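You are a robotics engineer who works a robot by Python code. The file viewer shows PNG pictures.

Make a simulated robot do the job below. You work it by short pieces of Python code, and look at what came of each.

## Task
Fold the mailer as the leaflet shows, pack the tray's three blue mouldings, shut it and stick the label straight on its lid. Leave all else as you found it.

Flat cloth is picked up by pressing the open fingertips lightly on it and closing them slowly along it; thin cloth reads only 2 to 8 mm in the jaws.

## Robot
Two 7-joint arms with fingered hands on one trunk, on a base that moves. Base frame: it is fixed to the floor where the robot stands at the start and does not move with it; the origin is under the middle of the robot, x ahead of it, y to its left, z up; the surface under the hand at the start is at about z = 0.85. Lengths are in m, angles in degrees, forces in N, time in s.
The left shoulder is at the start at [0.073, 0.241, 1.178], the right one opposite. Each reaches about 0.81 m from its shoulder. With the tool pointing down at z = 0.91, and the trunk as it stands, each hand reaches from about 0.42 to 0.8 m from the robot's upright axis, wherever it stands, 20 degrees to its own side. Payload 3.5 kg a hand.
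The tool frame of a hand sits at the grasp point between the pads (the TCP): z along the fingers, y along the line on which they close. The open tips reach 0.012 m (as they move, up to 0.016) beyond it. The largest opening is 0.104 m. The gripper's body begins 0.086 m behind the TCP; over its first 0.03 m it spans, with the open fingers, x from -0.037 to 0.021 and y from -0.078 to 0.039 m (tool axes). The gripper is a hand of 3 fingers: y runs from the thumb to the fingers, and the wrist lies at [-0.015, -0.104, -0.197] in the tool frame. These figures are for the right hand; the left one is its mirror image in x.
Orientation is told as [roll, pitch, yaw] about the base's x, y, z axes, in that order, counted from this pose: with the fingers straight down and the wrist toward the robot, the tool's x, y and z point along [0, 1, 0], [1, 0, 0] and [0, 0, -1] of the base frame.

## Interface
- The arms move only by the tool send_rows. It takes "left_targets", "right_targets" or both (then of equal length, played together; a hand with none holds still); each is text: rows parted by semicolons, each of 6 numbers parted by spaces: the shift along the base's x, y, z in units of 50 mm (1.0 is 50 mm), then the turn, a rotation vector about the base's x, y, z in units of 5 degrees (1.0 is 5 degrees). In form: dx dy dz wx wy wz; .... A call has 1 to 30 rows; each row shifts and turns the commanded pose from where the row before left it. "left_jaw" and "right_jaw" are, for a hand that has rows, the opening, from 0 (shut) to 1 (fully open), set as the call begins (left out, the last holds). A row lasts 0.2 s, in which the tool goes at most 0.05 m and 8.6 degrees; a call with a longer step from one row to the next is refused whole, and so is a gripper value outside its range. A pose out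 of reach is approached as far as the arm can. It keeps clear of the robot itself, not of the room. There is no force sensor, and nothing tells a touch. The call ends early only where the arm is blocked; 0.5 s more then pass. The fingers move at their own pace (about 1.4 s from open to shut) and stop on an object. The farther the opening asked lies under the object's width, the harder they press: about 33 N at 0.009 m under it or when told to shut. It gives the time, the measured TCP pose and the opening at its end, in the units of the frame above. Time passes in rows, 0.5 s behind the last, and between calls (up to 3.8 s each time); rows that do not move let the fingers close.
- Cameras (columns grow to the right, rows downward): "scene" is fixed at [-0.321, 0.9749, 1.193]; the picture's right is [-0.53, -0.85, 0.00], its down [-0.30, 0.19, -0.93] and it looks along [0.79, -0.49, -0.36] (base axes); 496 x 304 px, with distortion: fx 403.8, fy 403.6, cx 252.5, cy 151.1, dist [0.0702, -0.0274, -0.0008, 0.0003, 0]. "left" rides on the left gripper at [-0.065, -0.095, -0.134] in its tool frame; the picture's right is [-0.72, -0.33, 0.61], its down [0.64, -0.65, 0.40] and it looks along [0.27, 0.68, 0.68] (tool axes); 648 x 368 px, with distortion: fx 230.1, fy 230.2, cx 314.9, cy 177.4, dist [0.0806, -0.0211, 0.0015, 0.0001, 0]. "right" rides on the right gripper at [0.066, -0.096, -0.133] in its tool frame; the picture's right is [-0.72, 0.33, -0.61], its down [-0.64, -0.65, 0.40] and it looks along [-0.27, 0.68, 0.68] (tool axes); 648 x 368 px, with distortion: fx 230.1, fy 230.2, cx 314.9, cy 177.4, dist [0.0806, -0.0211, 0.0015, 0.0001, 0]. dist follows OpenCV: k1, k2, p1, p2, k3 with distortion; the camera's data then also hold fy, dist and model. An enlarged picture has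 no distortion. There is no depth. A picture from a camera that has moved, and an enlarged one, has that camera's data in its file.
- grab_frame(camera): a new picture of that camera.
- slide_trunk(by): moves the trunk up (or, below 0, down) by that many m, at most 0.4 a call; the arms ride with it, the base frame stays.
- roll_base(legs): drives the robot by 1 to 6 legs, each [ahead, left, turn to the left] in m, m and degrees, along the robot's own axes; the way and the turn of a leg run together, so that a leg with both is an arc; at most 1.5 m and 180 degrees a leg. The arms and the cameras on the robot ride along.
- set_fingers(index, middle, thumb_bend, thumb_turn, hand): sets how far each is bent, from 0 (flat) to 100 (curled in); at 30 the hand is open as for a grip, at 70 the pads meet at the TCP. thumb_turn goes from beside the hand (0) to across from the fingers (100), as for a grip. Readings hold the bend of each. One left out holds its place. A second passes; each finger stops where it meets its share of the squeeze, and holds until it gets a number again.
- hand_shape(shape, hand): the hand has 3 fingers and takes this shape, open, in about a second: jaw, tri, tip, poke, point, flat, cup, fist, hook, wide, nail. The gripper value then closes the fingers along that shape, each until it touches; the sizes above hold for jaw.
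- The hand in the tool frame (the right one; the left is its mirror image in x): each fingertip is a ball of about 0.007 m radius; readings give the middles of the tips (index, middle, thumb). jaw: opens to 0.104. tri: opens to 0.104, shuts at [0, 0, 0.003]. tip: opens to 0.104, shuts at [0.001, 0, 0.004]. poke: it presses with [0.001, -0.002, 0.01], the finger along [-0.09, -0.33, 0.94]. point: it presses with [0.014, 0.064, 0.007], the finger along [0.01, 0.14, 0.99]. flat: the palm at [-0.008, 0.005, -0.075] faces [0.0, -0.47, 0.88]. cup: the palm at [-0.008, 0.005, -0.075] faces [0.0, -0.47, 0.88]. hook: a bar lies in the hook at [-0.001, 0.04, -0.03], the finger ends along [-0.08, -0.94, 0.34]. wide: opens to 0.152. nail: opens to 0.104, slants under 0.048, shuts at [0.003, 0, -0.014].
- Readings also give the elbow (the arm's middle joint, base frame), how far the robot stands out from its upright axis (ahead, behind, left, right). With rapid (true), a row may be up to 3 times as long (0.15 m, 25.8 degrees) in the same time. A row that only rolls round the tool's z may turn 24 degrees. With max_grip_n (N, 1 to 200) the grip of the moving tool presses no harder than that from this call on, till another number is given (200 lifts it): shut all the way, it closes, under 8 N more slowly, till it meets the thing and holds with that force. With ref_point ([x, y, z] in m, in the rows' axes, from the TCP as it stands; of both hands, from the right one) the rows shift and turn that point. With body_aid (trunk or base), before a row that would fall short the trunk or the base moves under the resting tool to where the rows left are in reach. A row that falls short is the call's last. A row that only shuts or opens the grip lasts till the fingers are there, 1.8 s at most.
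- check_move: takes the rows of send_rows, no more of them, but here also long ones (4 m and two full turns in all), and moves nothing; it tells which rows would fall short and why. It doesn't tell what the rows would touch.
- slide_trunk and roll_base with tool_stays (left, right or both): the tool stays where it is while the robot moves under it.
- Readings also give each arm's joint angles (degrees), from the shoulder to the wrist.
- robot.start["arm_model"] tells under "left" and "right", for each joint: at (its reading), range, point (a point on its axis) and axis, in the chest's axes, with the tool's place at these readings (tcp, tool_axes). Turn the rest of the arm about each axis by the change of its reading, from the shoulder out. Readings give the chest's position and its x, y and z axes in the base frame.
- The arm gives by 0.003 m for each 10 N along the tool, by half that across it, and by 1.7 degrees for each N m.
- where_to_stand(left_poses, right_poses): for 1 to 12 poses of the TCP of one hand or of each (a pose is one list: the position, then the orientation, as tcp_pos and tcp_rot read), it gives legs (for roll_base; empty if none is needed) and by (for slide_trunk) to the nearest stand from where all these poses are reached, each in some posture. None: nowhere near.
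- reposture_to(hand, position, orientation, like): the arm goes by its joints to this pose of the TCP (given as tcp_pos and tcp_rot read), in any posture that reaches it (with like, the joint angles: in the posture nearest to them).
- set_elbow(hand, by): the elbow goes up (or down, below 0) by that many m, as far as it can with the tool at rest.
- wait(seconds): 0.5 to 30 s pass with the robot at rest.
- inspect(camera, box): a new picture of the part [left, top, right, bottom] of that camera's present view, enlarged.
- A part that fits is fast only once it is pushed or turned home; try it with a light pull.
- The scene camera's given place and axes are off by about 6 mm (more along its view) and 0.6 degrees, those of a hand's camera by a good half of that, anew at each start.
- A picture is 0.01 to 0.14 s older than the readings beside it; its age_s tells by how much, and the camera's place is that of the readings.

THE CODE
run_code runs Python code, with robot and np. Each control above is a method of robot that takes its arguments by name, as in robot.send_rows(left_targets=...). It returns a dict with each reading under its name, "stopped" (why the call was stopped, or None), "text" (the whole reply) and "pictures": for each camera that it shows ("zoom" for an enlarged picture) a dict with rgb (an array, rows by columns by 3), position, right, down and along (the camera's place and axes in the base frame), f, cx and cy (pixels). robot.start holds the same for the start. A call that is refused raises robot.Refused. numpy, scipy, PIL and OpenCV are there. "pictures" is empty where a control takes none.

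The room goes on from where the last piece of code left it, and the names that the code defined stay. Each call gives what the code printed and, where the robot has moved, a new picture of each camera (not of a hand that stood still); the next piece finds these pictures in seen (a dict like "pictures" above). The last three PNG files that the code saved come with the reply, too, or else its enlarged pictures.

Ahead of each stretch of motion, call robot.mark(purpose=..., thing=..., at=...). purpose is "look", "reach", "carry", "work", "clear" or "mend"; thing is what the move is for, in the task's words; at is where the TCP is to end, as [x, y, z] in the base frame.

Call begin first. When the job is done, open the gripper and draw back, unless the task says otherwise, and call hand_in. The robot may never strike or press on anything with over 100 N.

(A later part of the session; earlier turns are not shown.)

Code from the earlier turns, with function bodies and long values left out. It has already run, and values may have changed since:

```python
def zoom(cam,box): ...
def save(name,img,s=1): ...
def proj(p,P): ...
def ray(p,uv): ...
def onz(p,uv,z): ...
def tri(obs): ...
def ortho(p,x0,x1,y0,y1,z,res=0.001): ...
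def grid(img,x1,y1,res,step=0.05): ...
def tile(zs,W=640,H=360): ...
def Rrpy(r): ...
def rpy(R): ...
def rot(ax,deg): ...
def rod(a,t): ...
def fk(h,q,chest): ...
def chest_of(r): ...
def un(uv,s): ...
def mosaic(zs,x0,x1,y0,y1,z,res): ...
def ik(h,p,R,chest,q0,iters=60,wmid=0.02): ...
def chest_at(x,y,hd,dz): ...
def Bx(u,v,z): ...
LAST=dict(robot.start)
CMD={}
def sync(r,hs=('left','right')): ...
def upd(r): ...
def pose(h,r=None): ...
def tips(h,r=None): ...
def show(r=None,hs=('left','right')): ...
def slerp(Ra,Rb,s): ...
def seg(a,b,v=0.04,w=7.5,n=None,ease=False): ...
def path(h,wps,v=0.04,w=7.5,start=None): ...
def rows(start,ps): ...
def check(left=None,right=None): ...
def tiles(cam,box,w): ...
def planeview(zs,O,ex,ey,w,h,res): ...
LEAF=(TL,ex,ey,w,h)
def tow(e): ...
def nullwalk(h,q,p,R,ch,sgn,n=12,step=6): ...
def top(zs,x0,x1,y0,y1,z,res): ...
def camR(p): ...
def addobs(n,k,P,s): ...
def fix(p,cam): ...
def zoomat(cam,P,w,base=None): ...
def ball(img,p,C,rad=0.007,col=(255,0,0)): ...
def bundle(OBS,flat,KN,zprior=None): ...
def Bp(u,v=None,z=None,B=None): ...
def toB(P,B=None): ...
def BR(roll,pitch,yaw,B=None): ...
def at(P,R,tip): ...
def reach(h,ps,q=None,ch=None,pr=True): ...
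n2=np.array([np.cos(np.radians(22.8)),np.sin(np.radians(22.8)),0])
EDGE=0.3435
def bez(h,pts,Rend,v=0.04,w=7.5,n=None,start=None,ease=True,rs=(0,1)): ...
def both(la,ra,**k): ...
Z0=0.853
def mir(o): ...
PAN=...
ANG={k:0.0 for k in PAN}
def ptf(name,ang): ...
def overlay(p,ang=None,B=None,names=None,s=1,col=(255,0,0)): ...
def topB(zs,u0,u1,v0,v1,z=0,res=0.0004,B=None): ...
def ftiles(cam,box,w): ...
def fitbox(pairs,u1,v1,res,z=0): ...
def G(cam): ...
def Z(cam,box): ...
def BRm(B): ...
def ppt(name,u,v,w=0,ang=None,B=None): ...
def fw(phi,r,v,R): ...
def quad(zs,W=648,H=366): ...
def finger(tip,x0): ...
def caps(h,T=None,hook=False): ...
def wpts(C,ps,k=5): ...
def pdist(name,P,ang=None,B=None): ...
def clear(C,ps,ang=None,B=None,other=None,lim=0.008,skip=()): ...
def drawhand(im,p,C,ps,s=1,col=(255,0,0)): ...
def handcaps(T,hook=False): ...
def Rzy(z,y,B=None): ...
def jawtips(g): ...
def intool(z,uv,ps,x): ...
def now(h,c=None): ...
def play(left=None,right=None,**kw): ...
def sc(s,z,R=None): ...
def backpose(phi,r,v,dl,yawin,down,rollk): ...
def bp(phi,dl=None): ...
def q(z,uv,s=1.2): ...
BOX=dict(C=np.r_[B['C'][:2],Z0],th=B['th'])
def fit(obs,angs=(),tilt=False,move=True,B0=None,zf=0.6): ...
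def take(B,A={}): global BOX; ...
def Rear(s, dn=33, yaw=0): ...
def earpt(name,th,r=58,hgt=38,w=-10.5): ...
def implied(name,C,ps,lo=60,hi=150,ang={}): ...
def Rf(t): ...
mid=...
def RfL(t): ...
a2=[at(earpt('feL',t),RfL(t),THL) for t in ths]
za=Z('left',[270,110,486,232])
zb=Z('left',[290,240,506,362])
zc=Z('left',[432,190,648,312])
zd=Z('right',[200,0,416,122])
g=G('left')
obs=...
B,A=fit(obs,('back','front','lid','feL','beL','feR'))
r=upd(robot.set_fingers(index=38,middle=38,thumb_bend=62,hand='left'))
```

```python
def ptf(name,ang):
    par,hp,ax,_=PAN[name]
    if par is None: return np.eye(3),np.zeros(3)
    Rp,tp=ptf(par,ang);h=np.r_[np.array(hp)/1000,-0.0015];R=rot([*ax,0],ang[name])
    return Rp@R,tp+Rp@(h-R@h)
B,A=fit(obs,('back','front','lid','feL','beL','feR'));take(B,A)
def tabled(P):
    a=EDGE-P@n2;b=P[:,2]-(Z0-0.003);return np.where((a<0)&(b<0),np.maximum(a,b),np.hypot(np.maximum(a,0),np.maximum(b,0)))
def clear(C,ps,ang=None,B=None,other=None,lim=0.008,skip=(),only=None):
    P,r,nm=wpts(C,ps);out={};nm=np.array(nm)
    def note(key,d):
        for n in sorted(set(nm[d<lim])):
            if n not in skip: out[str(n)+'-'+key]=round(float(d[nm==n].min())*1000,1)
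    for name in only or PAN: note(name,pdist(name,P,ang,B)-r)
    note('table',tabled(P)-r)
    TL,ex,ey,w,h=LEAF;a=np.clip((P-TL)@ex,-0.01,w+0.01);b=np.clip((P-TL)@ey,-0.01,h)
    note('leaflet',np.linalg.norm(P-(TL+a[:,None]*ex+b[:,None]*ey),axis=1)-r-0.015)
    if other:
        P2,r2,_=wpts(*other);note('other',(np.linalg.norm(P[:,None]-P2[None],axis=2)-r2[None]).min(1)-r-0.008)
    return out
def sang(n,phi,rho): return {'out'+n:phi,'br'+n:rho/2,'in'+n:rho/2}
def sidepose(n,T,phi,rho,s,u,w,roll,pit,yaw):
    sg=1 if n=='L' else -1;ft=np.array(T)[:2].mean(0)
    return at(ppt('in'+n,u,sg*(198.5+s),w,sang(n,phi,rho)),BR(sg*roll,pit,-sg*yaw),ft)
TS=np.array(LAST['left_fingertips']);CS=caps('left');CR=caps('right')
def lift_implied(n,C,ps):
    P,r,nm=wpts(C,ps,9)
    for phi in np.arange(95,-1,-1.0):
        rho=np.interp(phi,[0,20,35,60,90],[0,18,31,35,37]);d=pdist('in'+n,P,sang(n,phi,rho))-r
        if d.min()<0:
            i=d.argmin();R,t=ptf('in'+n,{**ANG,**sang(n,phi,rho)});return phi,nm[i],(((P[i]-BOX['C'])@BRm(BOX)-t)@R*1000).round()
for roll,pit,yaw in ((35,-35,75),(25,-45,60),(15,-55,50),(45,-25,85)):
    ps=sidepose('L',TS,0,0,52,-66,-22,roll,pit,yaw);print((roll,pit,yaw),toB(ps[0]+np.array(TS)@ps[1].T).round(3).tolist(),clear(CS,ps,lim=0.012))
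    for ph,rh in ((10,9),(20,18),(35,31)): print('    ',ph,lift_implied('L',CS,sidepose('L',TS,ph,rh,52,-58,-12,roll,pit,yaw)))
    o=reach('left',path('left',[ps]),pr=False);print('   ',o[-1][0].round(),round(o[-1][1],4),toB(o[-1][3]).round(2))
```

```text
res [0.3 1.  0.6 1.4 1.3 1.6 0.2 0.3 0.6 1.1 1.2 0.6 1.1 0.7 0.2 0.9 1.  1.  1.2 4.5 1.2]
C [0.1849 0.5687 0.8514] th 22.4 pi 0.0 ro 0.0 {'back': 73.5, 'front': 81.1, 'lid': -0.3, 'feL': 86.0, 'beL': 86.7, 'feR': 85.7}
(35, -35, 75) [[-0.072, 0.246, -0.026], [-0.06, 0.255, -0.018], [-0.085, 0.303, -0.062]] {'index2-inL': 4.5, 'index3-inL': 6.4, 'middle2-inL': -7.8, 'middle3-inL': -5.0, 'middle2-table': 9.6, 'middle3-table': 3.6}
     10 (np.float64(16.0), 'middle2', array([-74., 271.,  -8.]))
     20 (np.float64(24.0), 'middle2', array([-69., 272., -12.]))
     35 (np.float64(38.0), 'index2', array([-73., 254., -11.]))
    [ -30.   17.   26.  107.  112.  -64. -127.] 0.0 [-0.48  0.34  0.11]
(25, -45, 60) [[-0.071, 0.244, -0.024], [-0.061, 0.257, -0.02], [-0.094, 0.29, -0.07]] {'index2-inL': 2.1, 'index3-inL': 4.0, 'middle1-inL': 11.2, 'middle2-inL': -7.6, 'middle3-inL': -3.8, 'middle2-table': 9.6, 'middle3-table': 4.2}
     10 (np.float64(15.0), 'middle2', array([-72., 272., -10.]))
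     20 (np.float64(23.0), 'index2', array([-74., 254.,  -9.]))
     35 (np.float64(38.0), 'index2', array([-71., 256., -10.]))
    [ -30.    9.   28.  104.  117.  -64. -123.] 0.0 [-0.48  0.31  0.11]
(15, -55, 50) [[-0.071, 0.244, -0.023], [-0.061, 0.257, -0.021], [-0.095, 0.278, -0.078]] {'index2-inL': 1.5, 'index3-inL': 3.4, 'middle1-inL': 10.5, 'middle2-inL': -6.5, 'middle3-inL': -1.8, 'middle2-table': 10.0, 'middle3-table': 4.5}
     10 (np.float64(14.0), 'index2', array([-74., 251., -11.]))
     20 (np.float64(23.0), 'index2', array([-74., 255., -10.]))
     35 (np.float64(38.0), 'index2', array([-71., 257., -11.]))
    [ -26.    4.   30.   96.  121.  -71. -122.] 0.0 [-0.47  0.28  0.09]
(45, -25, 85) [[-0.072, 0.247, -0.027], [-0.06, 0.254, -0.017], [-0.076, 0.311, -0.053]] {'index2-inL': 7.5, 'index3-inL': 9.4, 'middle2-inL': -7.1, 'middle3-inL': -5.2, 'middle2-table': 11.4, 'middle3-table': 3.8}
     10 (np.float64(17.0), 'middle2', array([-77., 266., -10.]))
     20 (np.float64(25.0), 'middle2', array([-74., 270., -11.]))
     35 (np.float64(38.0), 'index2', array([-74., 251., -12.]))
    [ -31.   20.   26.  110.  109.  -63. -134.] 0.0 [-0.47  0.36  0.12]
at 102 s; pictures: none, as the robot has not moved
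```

```python
def sideplan(n,T):
    sg=1 if n=='L' else -1;T=np.array(T);ft=T[:2].mean(0)
    K=[(0,0,42,-70,-31,25,-45,60),(2,2,42,-70,-22,25,-45,60),(5,5,42,-70,-16,25,-45,60),(10,9,44,-68,-13,25,-45,60),(16,14,46,-60,-12,25,-45,61),(24,22,48,-56,-11.5,24,-44,63),(33,29,50,-54,-11.5,22,-42,66),(44,33,52,-50,-11,18,-38,71),(56,35,53,-44,-11,14,-34,76),(68,36,54,-37,-11,9,-30,81),(79,37,54,-29,-11,5,-27,85),(88,40,53,-22,-11,2,-25,88),(92,50,51,-15,-11,0,-23,90),(92,63,49,-9,-11,0,-21,90)]
    P=[(sidepose(n,T,*k),sang(n,k[0],k[1])) for k in K]
    for rho,pit,u in ((76,-19,-5),(88,-15,-2),(100,-9,0),(111,-2,0),(121,5,0),(130,12,0),(137,17,0)):
        def vt(s): 
            p,R=sidepose(n,T,90.5,rho,s,u,-11,0,pit,90);return sg*toB(p+R@T[2])[1]
        a,b=vt(45),vt(55);s=45+10*(0.1275-a)/(b-a)
        P.append((sidepose(n,T,90.5,rho,s,u,-11,0,pit,90),sang(n,90.5,rho)));print('rho',rho,'s %.0f'%s,toB(P[-1][0][0]+T@P[-1][0][1].T)[1:].round(3).tolist())
    return P
PL=sideplan('L',TS)
for ps,ang in PL: print([round(v) for v in ang.values()][:2],clear(CS,ps,ang,other=(CR,pose('right')),lim=0.004))
s0=PL[0][0];d=lambda u,v,z:Bp(u,v,z)-BOX['C']
ap=bez('left',[CMD['left'][0]+d(-0.02,0.08,0.05),s0[0]+d(-0.05,0.0,0.12),s0[0]+d(-0.05,0.005,0.0),s0[0]],s0[1],rs=(0.05,0.7),v=0.035)
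print(len(ap),[clear(CS,p,lim=0.006) for p in ap])
full=ap+[p for p,_ in PL[1:]];o=reach('left',full);check(left=full)
```

```text
rho 76 s 55 [[0.003, 0.063, 0.099], [-0.01, 0.128, 0.079]]
rho 88 s 52 [[0.006, 0.061, 0.087], [-0.007, 0.127, 0.072]]
rho 100 s 52 [[0.008, 0.06, 0.076], [-0.005, 0.128, 0.067]]
rho 111 s 53 [[0.008, 0.06, 0.065], [-0.005, 0.128, 0.064]]
rho 121 s 56 [[0.008, 0.06, 0.054], [-0.005, 0.128, 0.062]]
rho 130 s 59 [[0.008, 0.061, 0.044], [-0.005, 0.128, 0.06]]
rho 137 s 62 [[0.008, 0.063, 0.035], [-0.005, 0.128, 0.057]]
[0, 0] {'middle2-inL': 0.0}
[2, 1] {'middle2-inL': -5.1, 'middle3-inL': -3.2}
[5, 2] {'index2-inL': 2.2, 'index3-inL': 3.0, 'middle2-inL': -8.8, 'middle3-inL': -6.9}
[10, 4] {'index2-inL': 0.2, 'index3-inL': -0.6, 'middle2-inL': -9.2, 'middle3-inL': -7.3}
[16, 7] {'index2-inL': -7.5, 'index3-inL': -7.3, 'middle2-inL': -9.2, 'middle3-inL': -7.3}
[24, 11] {'index2-inL': -9.2, 'index3-inL': -7.3, 'middle2-inL': -7.4, 'middle3-inL': -4.1}
[33, 14] {'index2-inL': -9.2, 'index3-inL': -7.3, 'middle2-inL': -1.5, 'middle3-inL': 0.4}
[44, 16] {'index2-inL': -6.4, 'index3-inL': -4.5, 'middle2-inL': 1.6, 'middle3-inL': 3.5}
[56, 18] {'index2-inL': -2.5, 'index3-inL': -2.5, 'middle3-inL': 3.9}
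[68, 18] {'index2-inL': 1.5, 'index3-inL': -1.5, 'middle3-inL': 2.9}
[79, 18] {'index3-inL': -0.6, 'middle3-inL': 2.0}
[88, 20] {'index3-inL': 0.2, 'middle3-inL': 1.2}
[92, 25] {'index3-inL': 0.8, 'middle3-inL': 0.6}
[92, 32] {'index3-inL': 0.8, 'middle3-inL': 0.6}
[90, 38] {'thumb3-outL': 2.7, 'thumb3-brL': 2.4, 'index3-inL': 0.9, 'middle3-inL': 0.5}
[90, 44] {'thumb3-outL': 0.3, 'thumb3-brL': 0.9, 'index3-inL': 0.9, 'middle3-inL': 0.5}
[90, 50] {'thumb3-feL': 3.9, 'thumb3-outL': 0.3, 'thumb3-brL': 2.6, 'index3-inL': 0.9, 'middle3-inL': 0.5}
[90, 56] {'thumb3-feL': 3.3, 'thumb3-outL': 0.3, 'thumb3-brL': 2.6, 'index3-inL': 0.9, 'middle3-inL': 0.5}
[90, 60] {'thumb3-feL': 3.0, 'thumb3-outL': 0.3, 'thumb3-brL': 1.8, 'index3-inL': 0.9, 'middle3-inL': 0.5}
[90, 65] {'thumb3-feL': 2.7, 'thumb2-outL': 1.3, 'thumb3-outL': -0.3, 'thumb2-brL': 0.8, 'thumb3-brL': 0.7, 'index3-inL': 1.0, 'middle3-inL': 0.4}
[90, 68] {'thumb3-feL': 2.3, 'thumb2-outL': -2.5, 'thumb3-outL': -2.0, 'thumb2-brL': -2.8, 'thumb3-brL': -1.1, 'index3-inL': 1.0, 'middle3-inL': 0.4, 'thumb2-inL': 1.9}
23 [{}, {}, {}, {}, {}, {}, {}, {}, {}, {}, {}, {}, {}, {}, {}, {}, {}, {}, {}, {}, {'middle2-inL': 5.5}, {'middle2-inL': 3.0, 'middle3-inL': 5.8}, {'middle2-inL': 0.0, 'middle3-inL': 5.2}]
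  left 0 [-12.  37.  -1. 127.  67. -43.  33.] err 0.0000 mg 16 elbow [-0.37  0.42  0.12]
  left 8 [-41.  33.  22. 133.  98. -33. -40.] err 0.0000 mg 10 elbow [-0.49  0.42  0.17]
  left 17 [ -33.    2.   33.  108.  113.  -70. -122.] err 0.0000 mg 24 elbow [-0.5   0.27  0.11]
  left 25 [ -30.    3.   34.  114.  110.  -68. -113.] err 0.0000 mg 25 elbow [-0.49  0.28  0.1 ]
  left 34 [ 24.  40. -16. 118.  95. -78. -49.] err 0.0000 mg 25 elbow [-0.23  0.43  0.14]
  left 42 [ 57.  35. -57. 115.  70. -90. -21.] err 0.0000 mg 24 elbow [-0.11  0.39  0.2 ]
  worst err 0.0000, least margin 9
every row is in reach
left fingertips at the last pose, as now bent (base frame): [[0.154, 0.622, 0.887], [0.17, 0.628, 0.888], [0.133, 0.683, 0.909]]
at 102 s; pictures: scene
```

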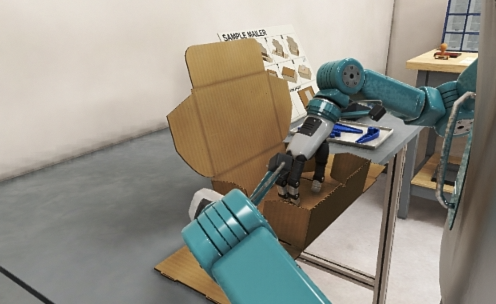

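```python
import inspect as _i
print(BOX, ANG)
print(len(ap), len(PL))
for p,a in PL: print(np.round(toB(p[0]),4), np.round(rpy(p[1]),1), {k:round(v,1) for k,v in a.items() if k in('outL','brL','inL')})
s=G('scene'); l=G('left'); r=G('right')
save('a.png',s['rgb'],2); save('b.png',l['rgb'],1.5); save('c.png',r['rgb'],1.5)
```

```text
{'C': array([0.1849, 0.5687, 0.853 ]), 'th': 22.400081771325837} {'base': 0.0, 'front': 81.08262990765056, 'back': 73.54797366499625, 'lid': -0.255261472181213, 'flap': 0.0, 'feL': 85.98839851203914, 'beL': 86.67490118463945, 'outL': 0.0, 'brL': 0.0, 'inL': 0.0, 'wingL': 0.0, 'feR': 85.69606015407146, 'beR': 84, 'outR': 0.0, 'brR': 0.0, 'inR': 0.0, 'wingR': 0}
23 21
[-0.0919  0.2705 -0.0636] [ 25.  -45.  -37.6] {'outL': 0, 'brL': 0.0, 'inL': 0.0}
[-0.0919  0.2718 -0.0487] [ 25.  -45.  -37.6] {'outL': 2, 'brL': 1.0, 'inL': 1.0}
[-0.0919  0.272  -0.0338] [ 25.  -45.  -37.6] {'outL': 5, 'brL': 2.5, 'inL': 2.5}
[-0.0899  0.2725 -0.0162] [ 25.  -45.  -37.6] {'outL': 10, 'brL': 4.5, 'inL': 4.5}
[-0.0814  0.2706  0.0026] [ 25.  -45.  -38.6] {'outL': 16, 'brL': 7.0, 'inL': 7.0}
[-0.0765  0.2632  0.0278] [ 24.  -44.  -40.6] {'outL': 24, 'brL': 11.0, 'inL': 11.0}
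[-0.0732  0.2507  0.0523] [ 22.  -42.  -43.6] {'outL': 33, 'brL': 14.5, 'inL': 14.5}
[-0.0667  0.233   0.0763] [ 18.  -38.  -48.6] {'outL': 44, 'brL': 16.5, 'inL': 16.5}
[-0.0576  0.2108  0.0945] [ 14.  -34.  -53.6] {'outL': 56, 'brL': 17.5, 'inL': 17.5}
[-0.0469  0.1862  0.1067] [  9.  -30.  -58.6] {'outL': 68, 'brL': 18.0, 'inL': 18.0}
[-0.0357  0.1618  0.1113] [  5.  -27.  -62.6] {'outL': 79, 'brL': 18.5, 'inL': 18.5}
[-0.0261  0.1402  0.1089] [  2.  -25.  -65.6] {'outL': 88, 'brL': 20.0, 'inL': 20.0}
[-0.0173  0.1256  0.1015] [ -0.  -23.  -67.6] {'outL': 92, 'brL': 25.0, 'inL': 25.0}
[-0.0113  0.1194  0.0932] [  0.  -21.  -67.6] {'outL': 92, 'brL': 31.5, 'inL': 31.5}
[-0.0073  0.1104  0.0874] [  0.  -19.  -67.6] {'outL': 90.5, 'brL': 38.0, 'inL': 38.0}
[-0.0043  0.1098  0.0791] [  0.  -15.  -67.6] {'outL': 90.5, 'brL': 44.0, 'inL': 44.0}
[-0.0023  0.1092  0.0727] [  0.   -9.  -67.6] {'outL': 90.5, 'brL': 50.0, 'inL': 50.0}
[-0.0023  0.1086  0.0676] [  0.   -2.  -67.6] {'outL': 90.5, 'brL': 55.5, 'inL': 55.5}
[-0.0023  0.1083  0.0629] [  0.    5.  -67.6] {'outL': 90.5, 'brL': 60.5, 'inL': 60.5}
[-0.0023  0.1084  0.0584] [  0.   12.  -67.6] {'outL': 90.5, 'brL': 65.0, 'inL': 65.0}
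[-0.0023  0.1085  0.0536] [  0.   17.  -67.6] {'outL': 90.5, 'brL': 68.5, 'inL': 68.5}
at 102 s; pictures: a.png, b.png, c.png
```

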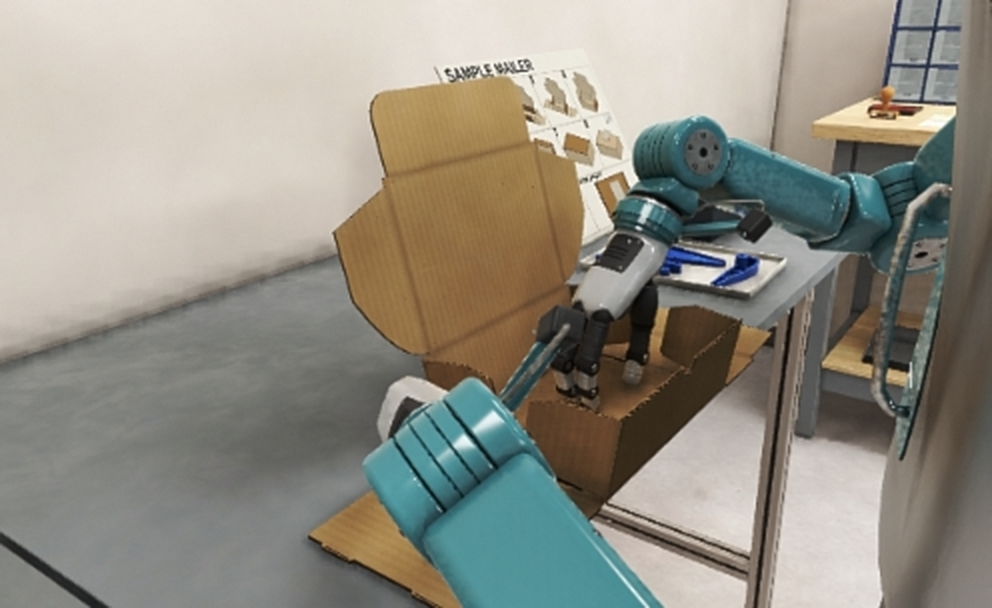

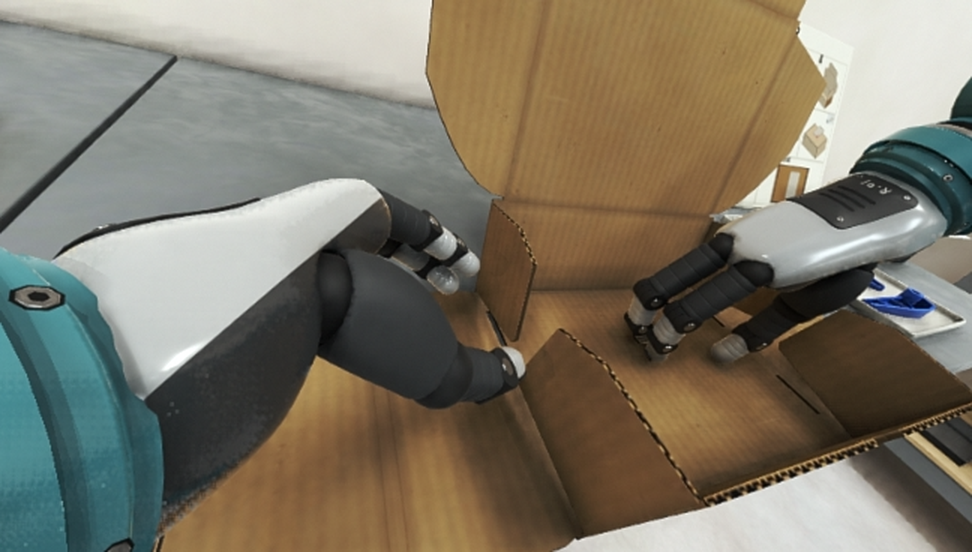

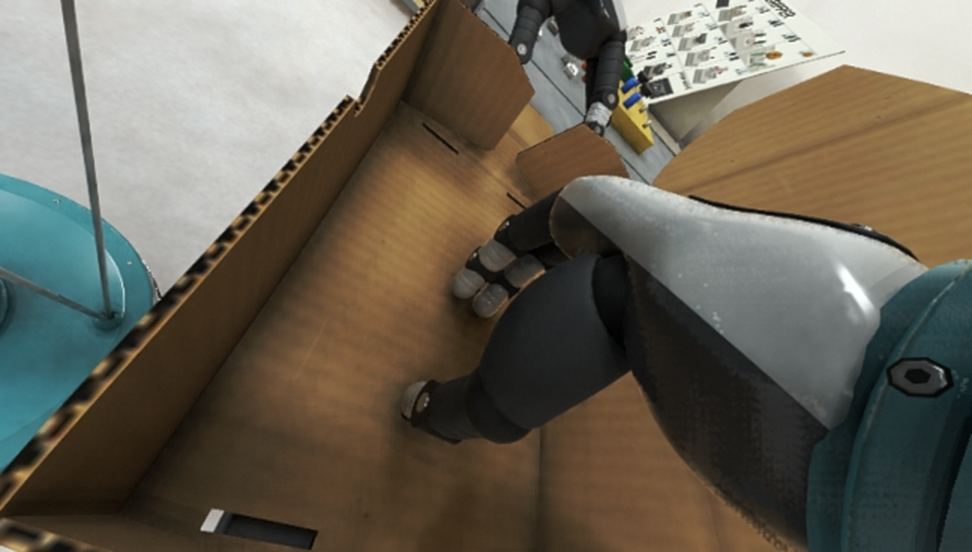

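```python
for n in ('beL','feL','outL','brL','inL','lid','flap','wingL','front','back'): print(n,PAN[n])
for n in ('beL','feL'):
    print(n,[np.round(toB(ppt(n,u,v,0))*1000).tolist() for u,v in PAN[n][3]])
print([np.round(toB(ppt('outL',u,v,0,sang('L',90,180)))*1000).tolist() for u,v in PAN['outL'][3]])
print([np.round(toB(ppt('inL',u,v,0,sang('L',90,180)))*1000).tolist() for u,v in PAN['inL'][3]])
z=fix(robot.inspect(camera='left',box=[280,100,500,340])['pictures']['zoom'],'left')
save('a.png',overlay(z,names=['beL','feL','back','front','base']),1)
z2=fix(robot.inspect(camera='right',box=[240,0,460,160])['pictures']['zoom'],'right')
save('b.png',overlay(z2,names=['beL','feL','back','front','base']),1)
for p in ap[::2]: print(np.round(toB(p[0]),3),np.round(rpy(p[1])))
```

```text
beL ('back', (0, 115.5), (1, 0), [(80, 115.5), (80, 184), (84, 187.3), (131.5, 187.3), (144.5, 162), (147.5, 115.5)])
feL ('front', (0, 115.5), (1, 0), [(-79.5, 115.5), (-79.5, 184), (-83, 187.3), (-131.3, 187.3), (-144, 162), (-147, 115.5)])
outL ('base', (0, 118.5), (1, 0), [(-78, 118.5), (-78, 192), (78, 192), (78, 118.5)])
brL ('outL', (0, 192), (1, 0), [(-74, 192), (-74, 198.5), (74, 198.5), (74, 192)])
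inL ('brL', (0, 198.5), (1, 0), [(-74, 198.5), (-70.7, 269), (70.7, 269), (74, 198.5)])
lid ('back', (149.5, 0), (0, -1), [(149.5, -107.5), (298.7, -107.5), (298.7, 107.5), (149.5, 107.5)])
flap ('lid', (298.7, 0), (0, -1), [(298.7, -102), (346, -102), (360, -96), (366, -82), (366, 82), (360, 96), (346, 102), (298.7, 102)])
wingL ('lid', (0, 107.5), (1, 0), [(152, 107.5), (154, 118), (159, 128), (168, 139), (180, 149), (198, 160), (216, 170.7), (270, 170.7), (292, 107.5)])
front ('base', (-76.5, 0), (0, 1), [(-76.5, -115.5), (-148.5, -115.5), (-148.5, -11), (-138, 0), (-148.5, 11), (-148.5, 115.5), (-76.5, 115.5)])
back ('base', (76.5, 0), (0, -1), [(76.5, -115.5), (149.5, -115.5), (149.5, 115.5), (76.5, 115.5)])
beL [[77.0, 114.0, 2.0], [12.0, 118.0, 21.0], [10.0, 118.0, 26.0], [23.0, 118.0, 72.0], [51.0, 117.0, 77.0], [97.0, 114.0, 67.0]]
feL [[-77.0, 114.0, 1.0], [-9.0, 119.0, 12.0], [-7.0, 119.0, 16.0], [-14.0, 119.0, 64.0], [-41.0, 117.0, 72.0], [-87.0, 114.0, 68.0]]
[[-78.0, 117.0, -2.0], [-78.0, 117.0, 72.0], [78.0, 117.0, 72.0], [78.0, 117.0, -2.0]]
[[-74.0, 113.0, 72.0], [-71.0, 113.0, 2.0], [71.0, 113.0, 2.0], [74.0, 113.0, 72.0]]
[-0.002  0.159  0.051] [-57.   0.  24.]
[-0.011  0.178  0.06 ] [-54.  -4.  23.]
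[-0.027  0.199  0.065] [-48. -13.  20.]
[-0.049  0.219  0.063] [-40. -22.  15.]
[-0.073  0.237  0.053] [-29. -31.   7.]
[-0.095  0.252  0.034] [-14. -39.  -4.]
[-0.111  0.262  0.01 ] [  3. -44. -19.]
[-0.119  0.268 -0.016] [ 23. -45. -36.]
[-0.119  0.271 -0.038] [ 25. -45. -38.]
[-0.112  0.272 -0.054] [ 25. -45. -38.]
[-0.102  0.271 -0.062] [ 25. -45. -38.]
[-0.092  0.27  -0.064] [ 25. -45. -38.]
at 102 s; pictures: a.png, b.png
```

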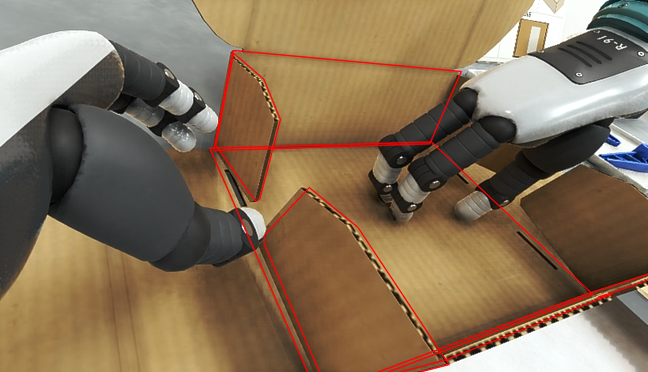

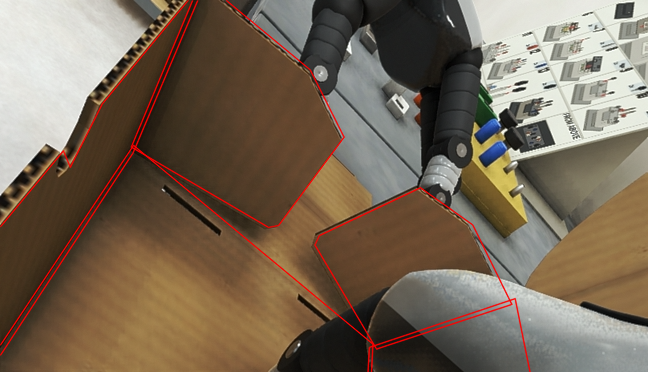

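```python
robot.mark(purpose='reach',thing='mailer: left end wall',at=[float(x) for x in ap[-1][0]])
r=play(left=ap); show(r)
print(np.round(toB(tips('left'))*1000,1))
s=G('scene'); l=G('left'); rr=G('right')
save('a.png',overlay(s,s=2),1); save('b.png',overlay(l,s=1.5),1)
```

```text
t 106.6 stopped None
left [-0.0018  0.7807  0.7864] [ 25.  -44.8 -37.2] err mm [ 1.3 -3.1 -3. ] deg [0.1 0.2 0.4] gap 0.0531 fingers [38.0, 38.0, 51.0, 100.0]
   q [-32.9, 12.8, 21.6, 103.0, 122.2, -57.9, -128.7] tips [[-0.006, 0.0494, 0.0043], [0.0106, 0.0489, 0.0046], [-0.0023, -0.019, 0.0027]]
t 106.6 stopped None
left [-0.0018  0.7807  0.7864] [ 25.  -44.8 -37.2] err mm [ 1.3 -3.1 -3. ] deg [0.1 0.2 0.4] gap 0.0531 fingers [38.0, 38.0, 51.0, 100.0]
   q [-32.9, 12.8, 21.6, 103.0, 122.2, -57.9, -128.7] tips [[-0.006, 0.0494, 0.0043], [0.0106, 0.0489, 0.0046], [-0.0023, -0.019, 0.0027]]
right [0.199  0.5402 0.8657] [ -0.3  -0.7 101.9] err mm [1.2 1.4 4.7] deg [-0.2 -0.4  0.1] gap 0.0505 jaw [51.0, 51.0, 51.0, 100.0]
   q [38.8, 24.5, -47.4, 111.4, 56.9, -76.9, -22.9] tips [[0.0048, 0.0316, 0.003], [-0.0103, 0.0322, 0.0034], [0.0002, -0.0333, 0.0028]]
[[-75.  231.2 -36.4]
 [-64.5 243.2 -31.9]
 [-98.3 276.2 -82.4]]
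at 107 s; pictures: scene, left, a.png, b.png
```

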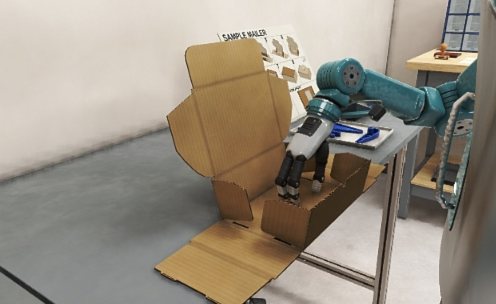

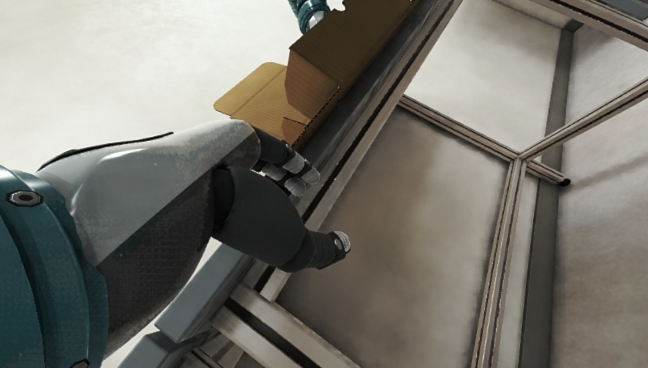

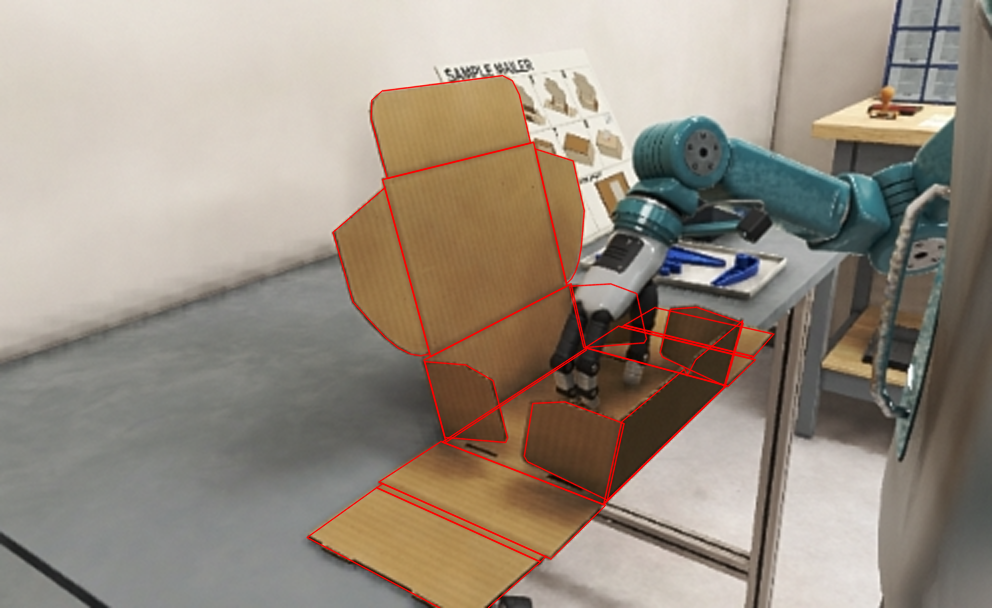

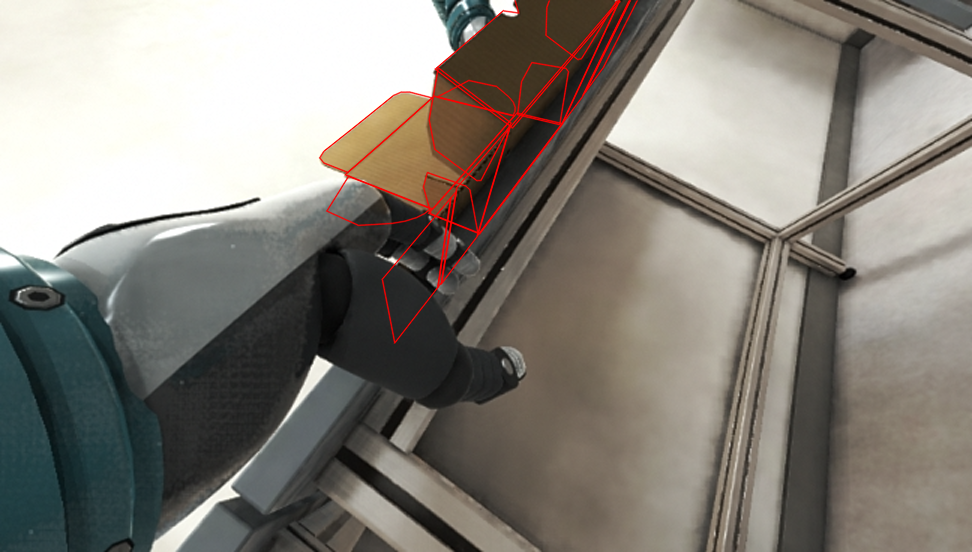

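```python
robot.mark(purpose='work',thing='mailer: left end wall',at=[float(x) for x in PL[14][0][0]])
r=play(left=[p for p,_ in PL[1:15]]); show(r)
print(np.round(toB(tips('left'))*1000,1))
s=G('scene'); l=G('left'); rr=G('right')
A=PL[14][1]
save('a.png',overlay(s,A,s=2),1); save('b.png',overlay(l,A,s=1.5),1); save('c.png',overlay(rr,A,s=1.5),1)
```

```text
t 110.5 stopped None
left [0.1358 0.6657 0.9423] [  0.  -19.  -67.4] err mm [-0.3 -2.3  1.9] deg [0.  0.  0.2] gap 0.0537 fingers [37.0, 38.0, 51.0, 100.0]
   q [33.7, 45.8, -32.4, 116.9, 94.7, -67.6, -46.4] tips [[-0.0048, 0.0493, 0.0035], [0.0106, 0.0489, 0.0046], [-0.0023, -0.019, 0.0027]]
t 110.5 stopped None
left [0.1358 0.6657 0.9423] [  0.  -19.  -67.4] err mm [-0.3 -2.3  1.9] deg [0.  0.  0.2] gap 0.0537 fingers [37.0, 38.0, 51.0, 100.0]
   q [33.7, 45.8, -32.4, 116.9, 94.7, -67.6, -46.4] tips [[-0.0048, 0.0493, 0.0035], [0.0106, 0.0489, 0.0046], [-0.0023, -0.019, 0.0027]]
right [0.1992 0.5401 0.8659] [ -0.4  -0.6 102. ] err mm [1.4 1.3 4.9] deg [-0.3 -0.5  0.2] gap 0.0505 jaw [51.0, 51.0, 52.0, 100.0]
   q [38.7, 24.5, -47.5, 111.2, 56.8, -76.8, -23.1] tips [[0.0048, 0.0316, 0.003], [-0.0103, 0.0322, 0.0034], [0.0002, -0.0333, 0.0028]]
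[[-13.1  60.6 102. ]
 [  2.3  60.7 100.9]
 [-10.8 125.4  80.6]]
at 111 s; pictures: scene, left, a.png, b.png, c.png
```

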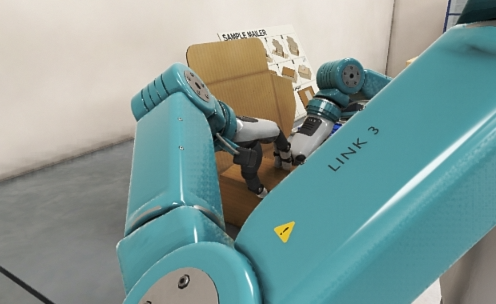

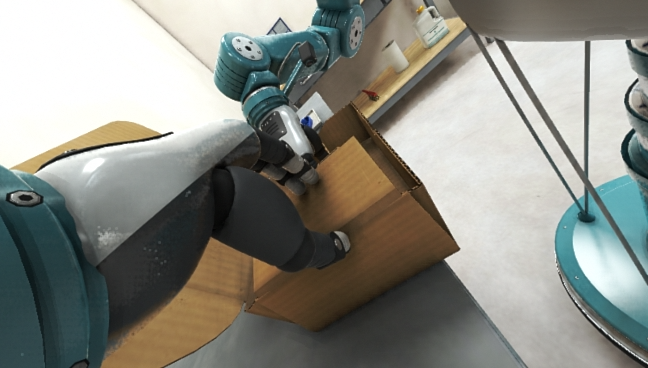

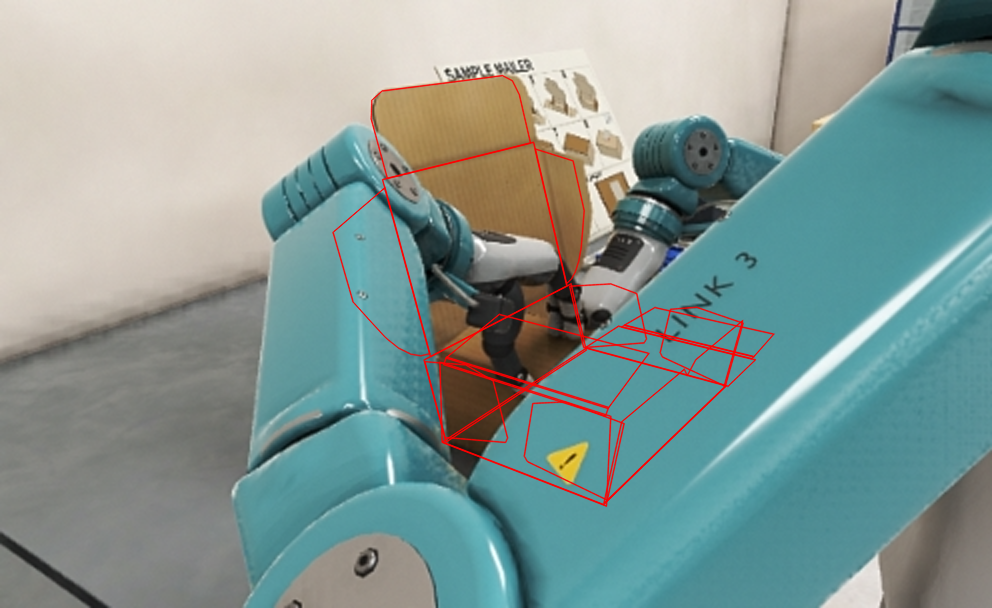

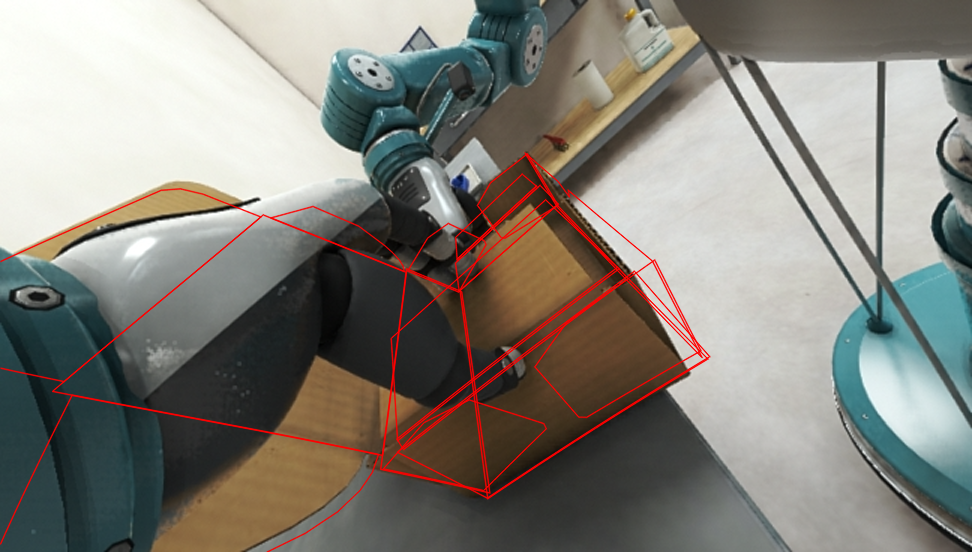

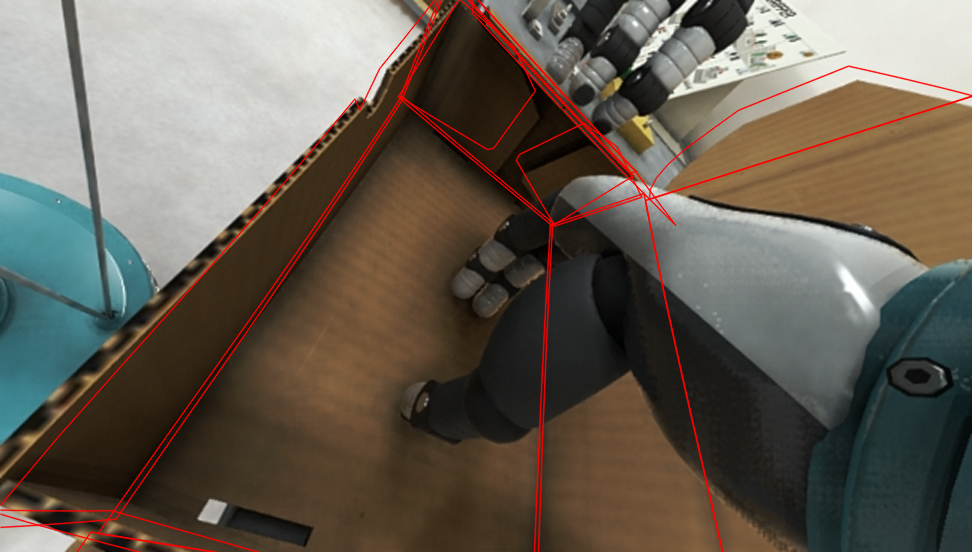

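```python
z=fix(robot.inspect(camera='left',box=[230,90,480,350])['pictures']['zoom'],'left')
z2=fix(robot.inspect(camera='right',box=[240,0,460,160])['pictures']['zoom'],'right')
z3=fix(robot.inspect(camera='scene',box=[150,20,330,260])['pictures']['zoom'],'scene')
print(z['rgb'].shape,z2['rgb'].shape,z3['rgb'].shape)
save('a.png',z['rgb'],2);save('b.png',np.clip(z2['rgb'].astype(float)**0.6*255**0.4,0,255).astype(np.uint8),2);save('c.png',z3['rgb'],2)
```

```text
(372, 648, 3) (372, 648, 3) (305, 496, 3)
at 111 s; pictures: a.png, b.png, c.png
```

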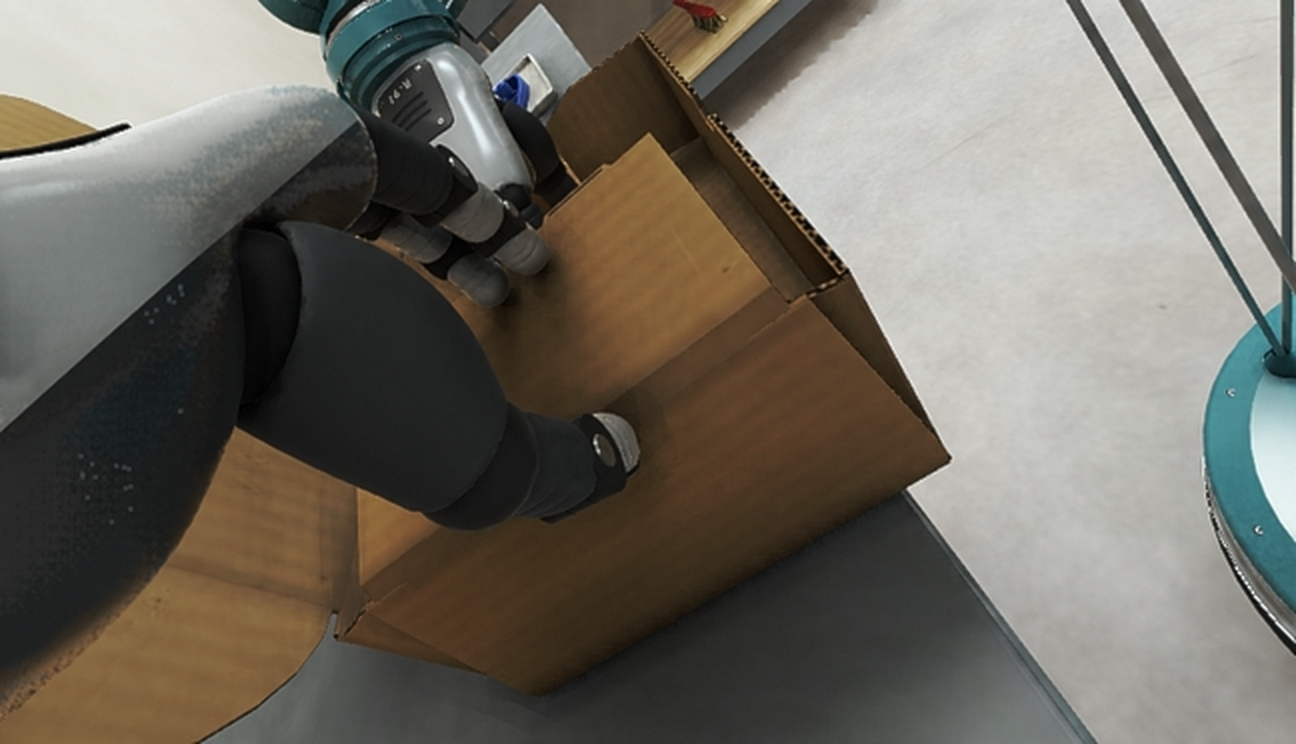

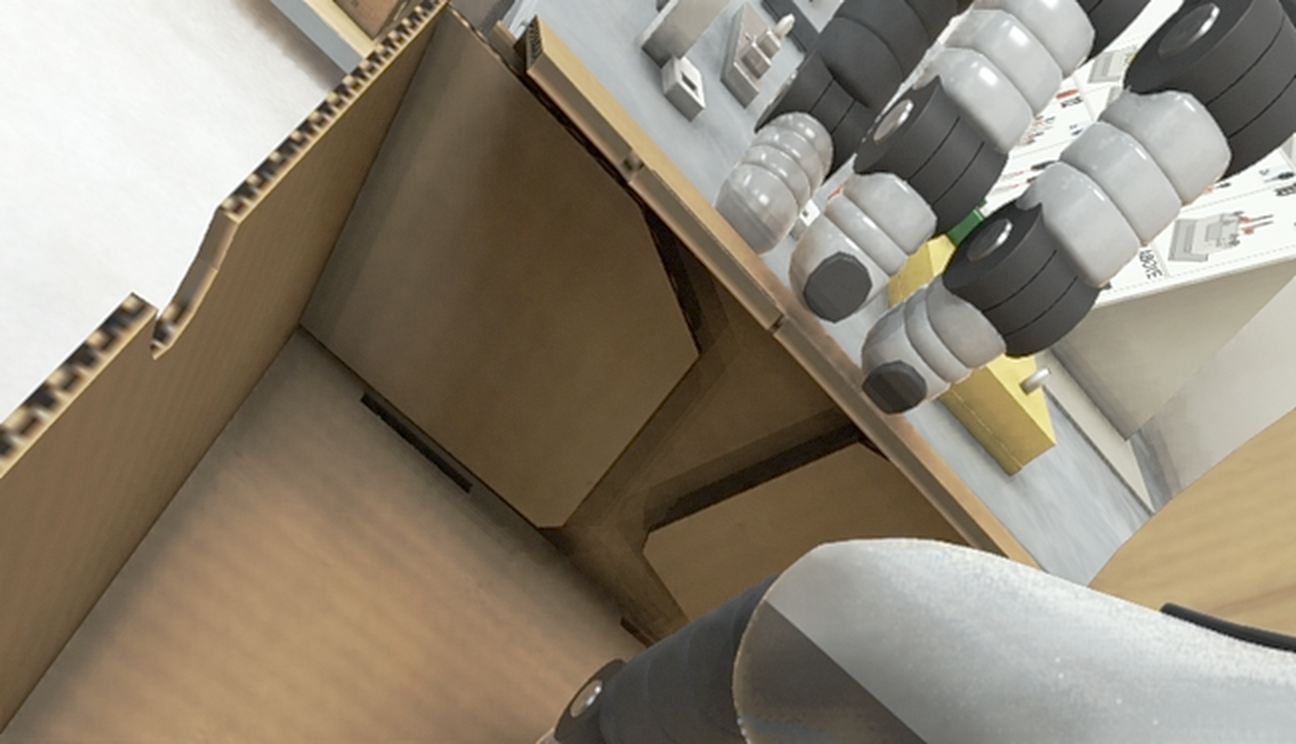

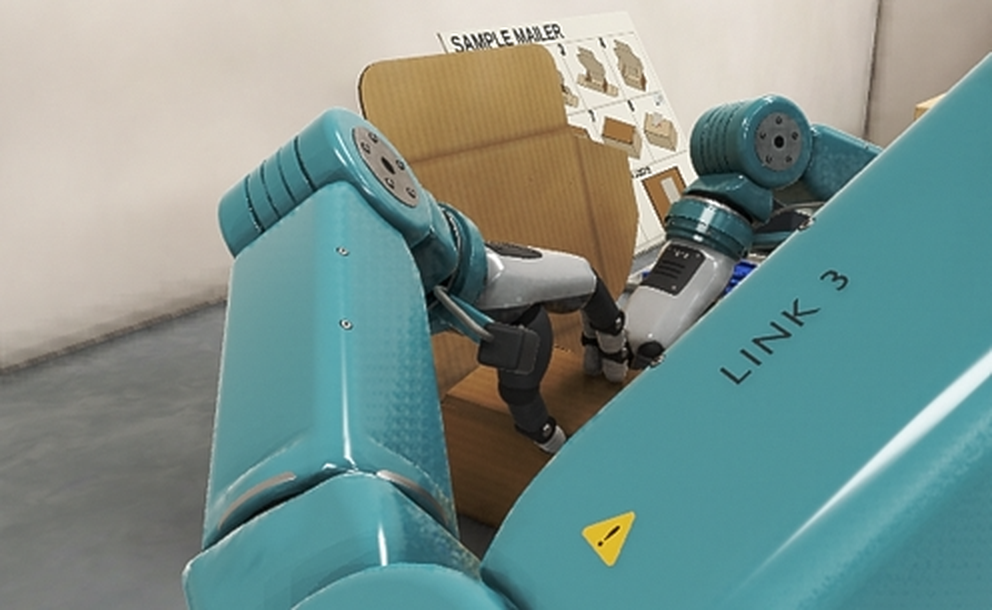

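```python
ANG.update(sang('L',92,76))
obs=[(z,un((950,459),2),'outL',(-78,118.5,-3)),(z,un((540,697),2),'outL',(78,118.5,-3)),(z,un((806,296),2),'outL',(-78,192,-3)),(z,un((368,603),2),'outL',(78,192,-3)),
(z,un((650,133),2),'inL',(-70.7,269,-3)),(z,un((772,287),2),'inL',(-74,198.5,-3)),(z,un((360,583),2),'inL',(74,198.5,-3)),(z,un((848,270),2),'front',(-148.5,115.5,-3)),(z,un((643,33),2),'front',(-148.5,-115.5,-3)),(z,un((336,639),2),'back',(149.5,115.5,-3)),
(z2,un((361,401),2),'base',(-56.3,110,0)),(z2,un((468,493),2),'base',(-24.7,110,0)),(z2,un((527,70),2),'inL',(-70.7,269,0)),(z2,un((621,625),2),'base',(24.7,110,0))]
B,A=fit(obs,angs=('outL','brL','inL','front','back'))
save('a.png',overlay(z,A,B,s=2),1);save('b.png',overlay(z2,A,B,s=2),1)
```

```text
res [2.1 0.2 1.1 1.  1.  1.5 0.2 0.8 0.8 0.4 1.2 1.9 1.5 1.7]
C [0.1908 0.5673 0.8528] th 19.6 pi 0.0 ro 0.0 {'outL': 93.2, 'brL': -3.0, 'inL': 76.2, 'front': 82.5, 'back': 72.3}
at 111 s; pictures: a.png, b.png
```

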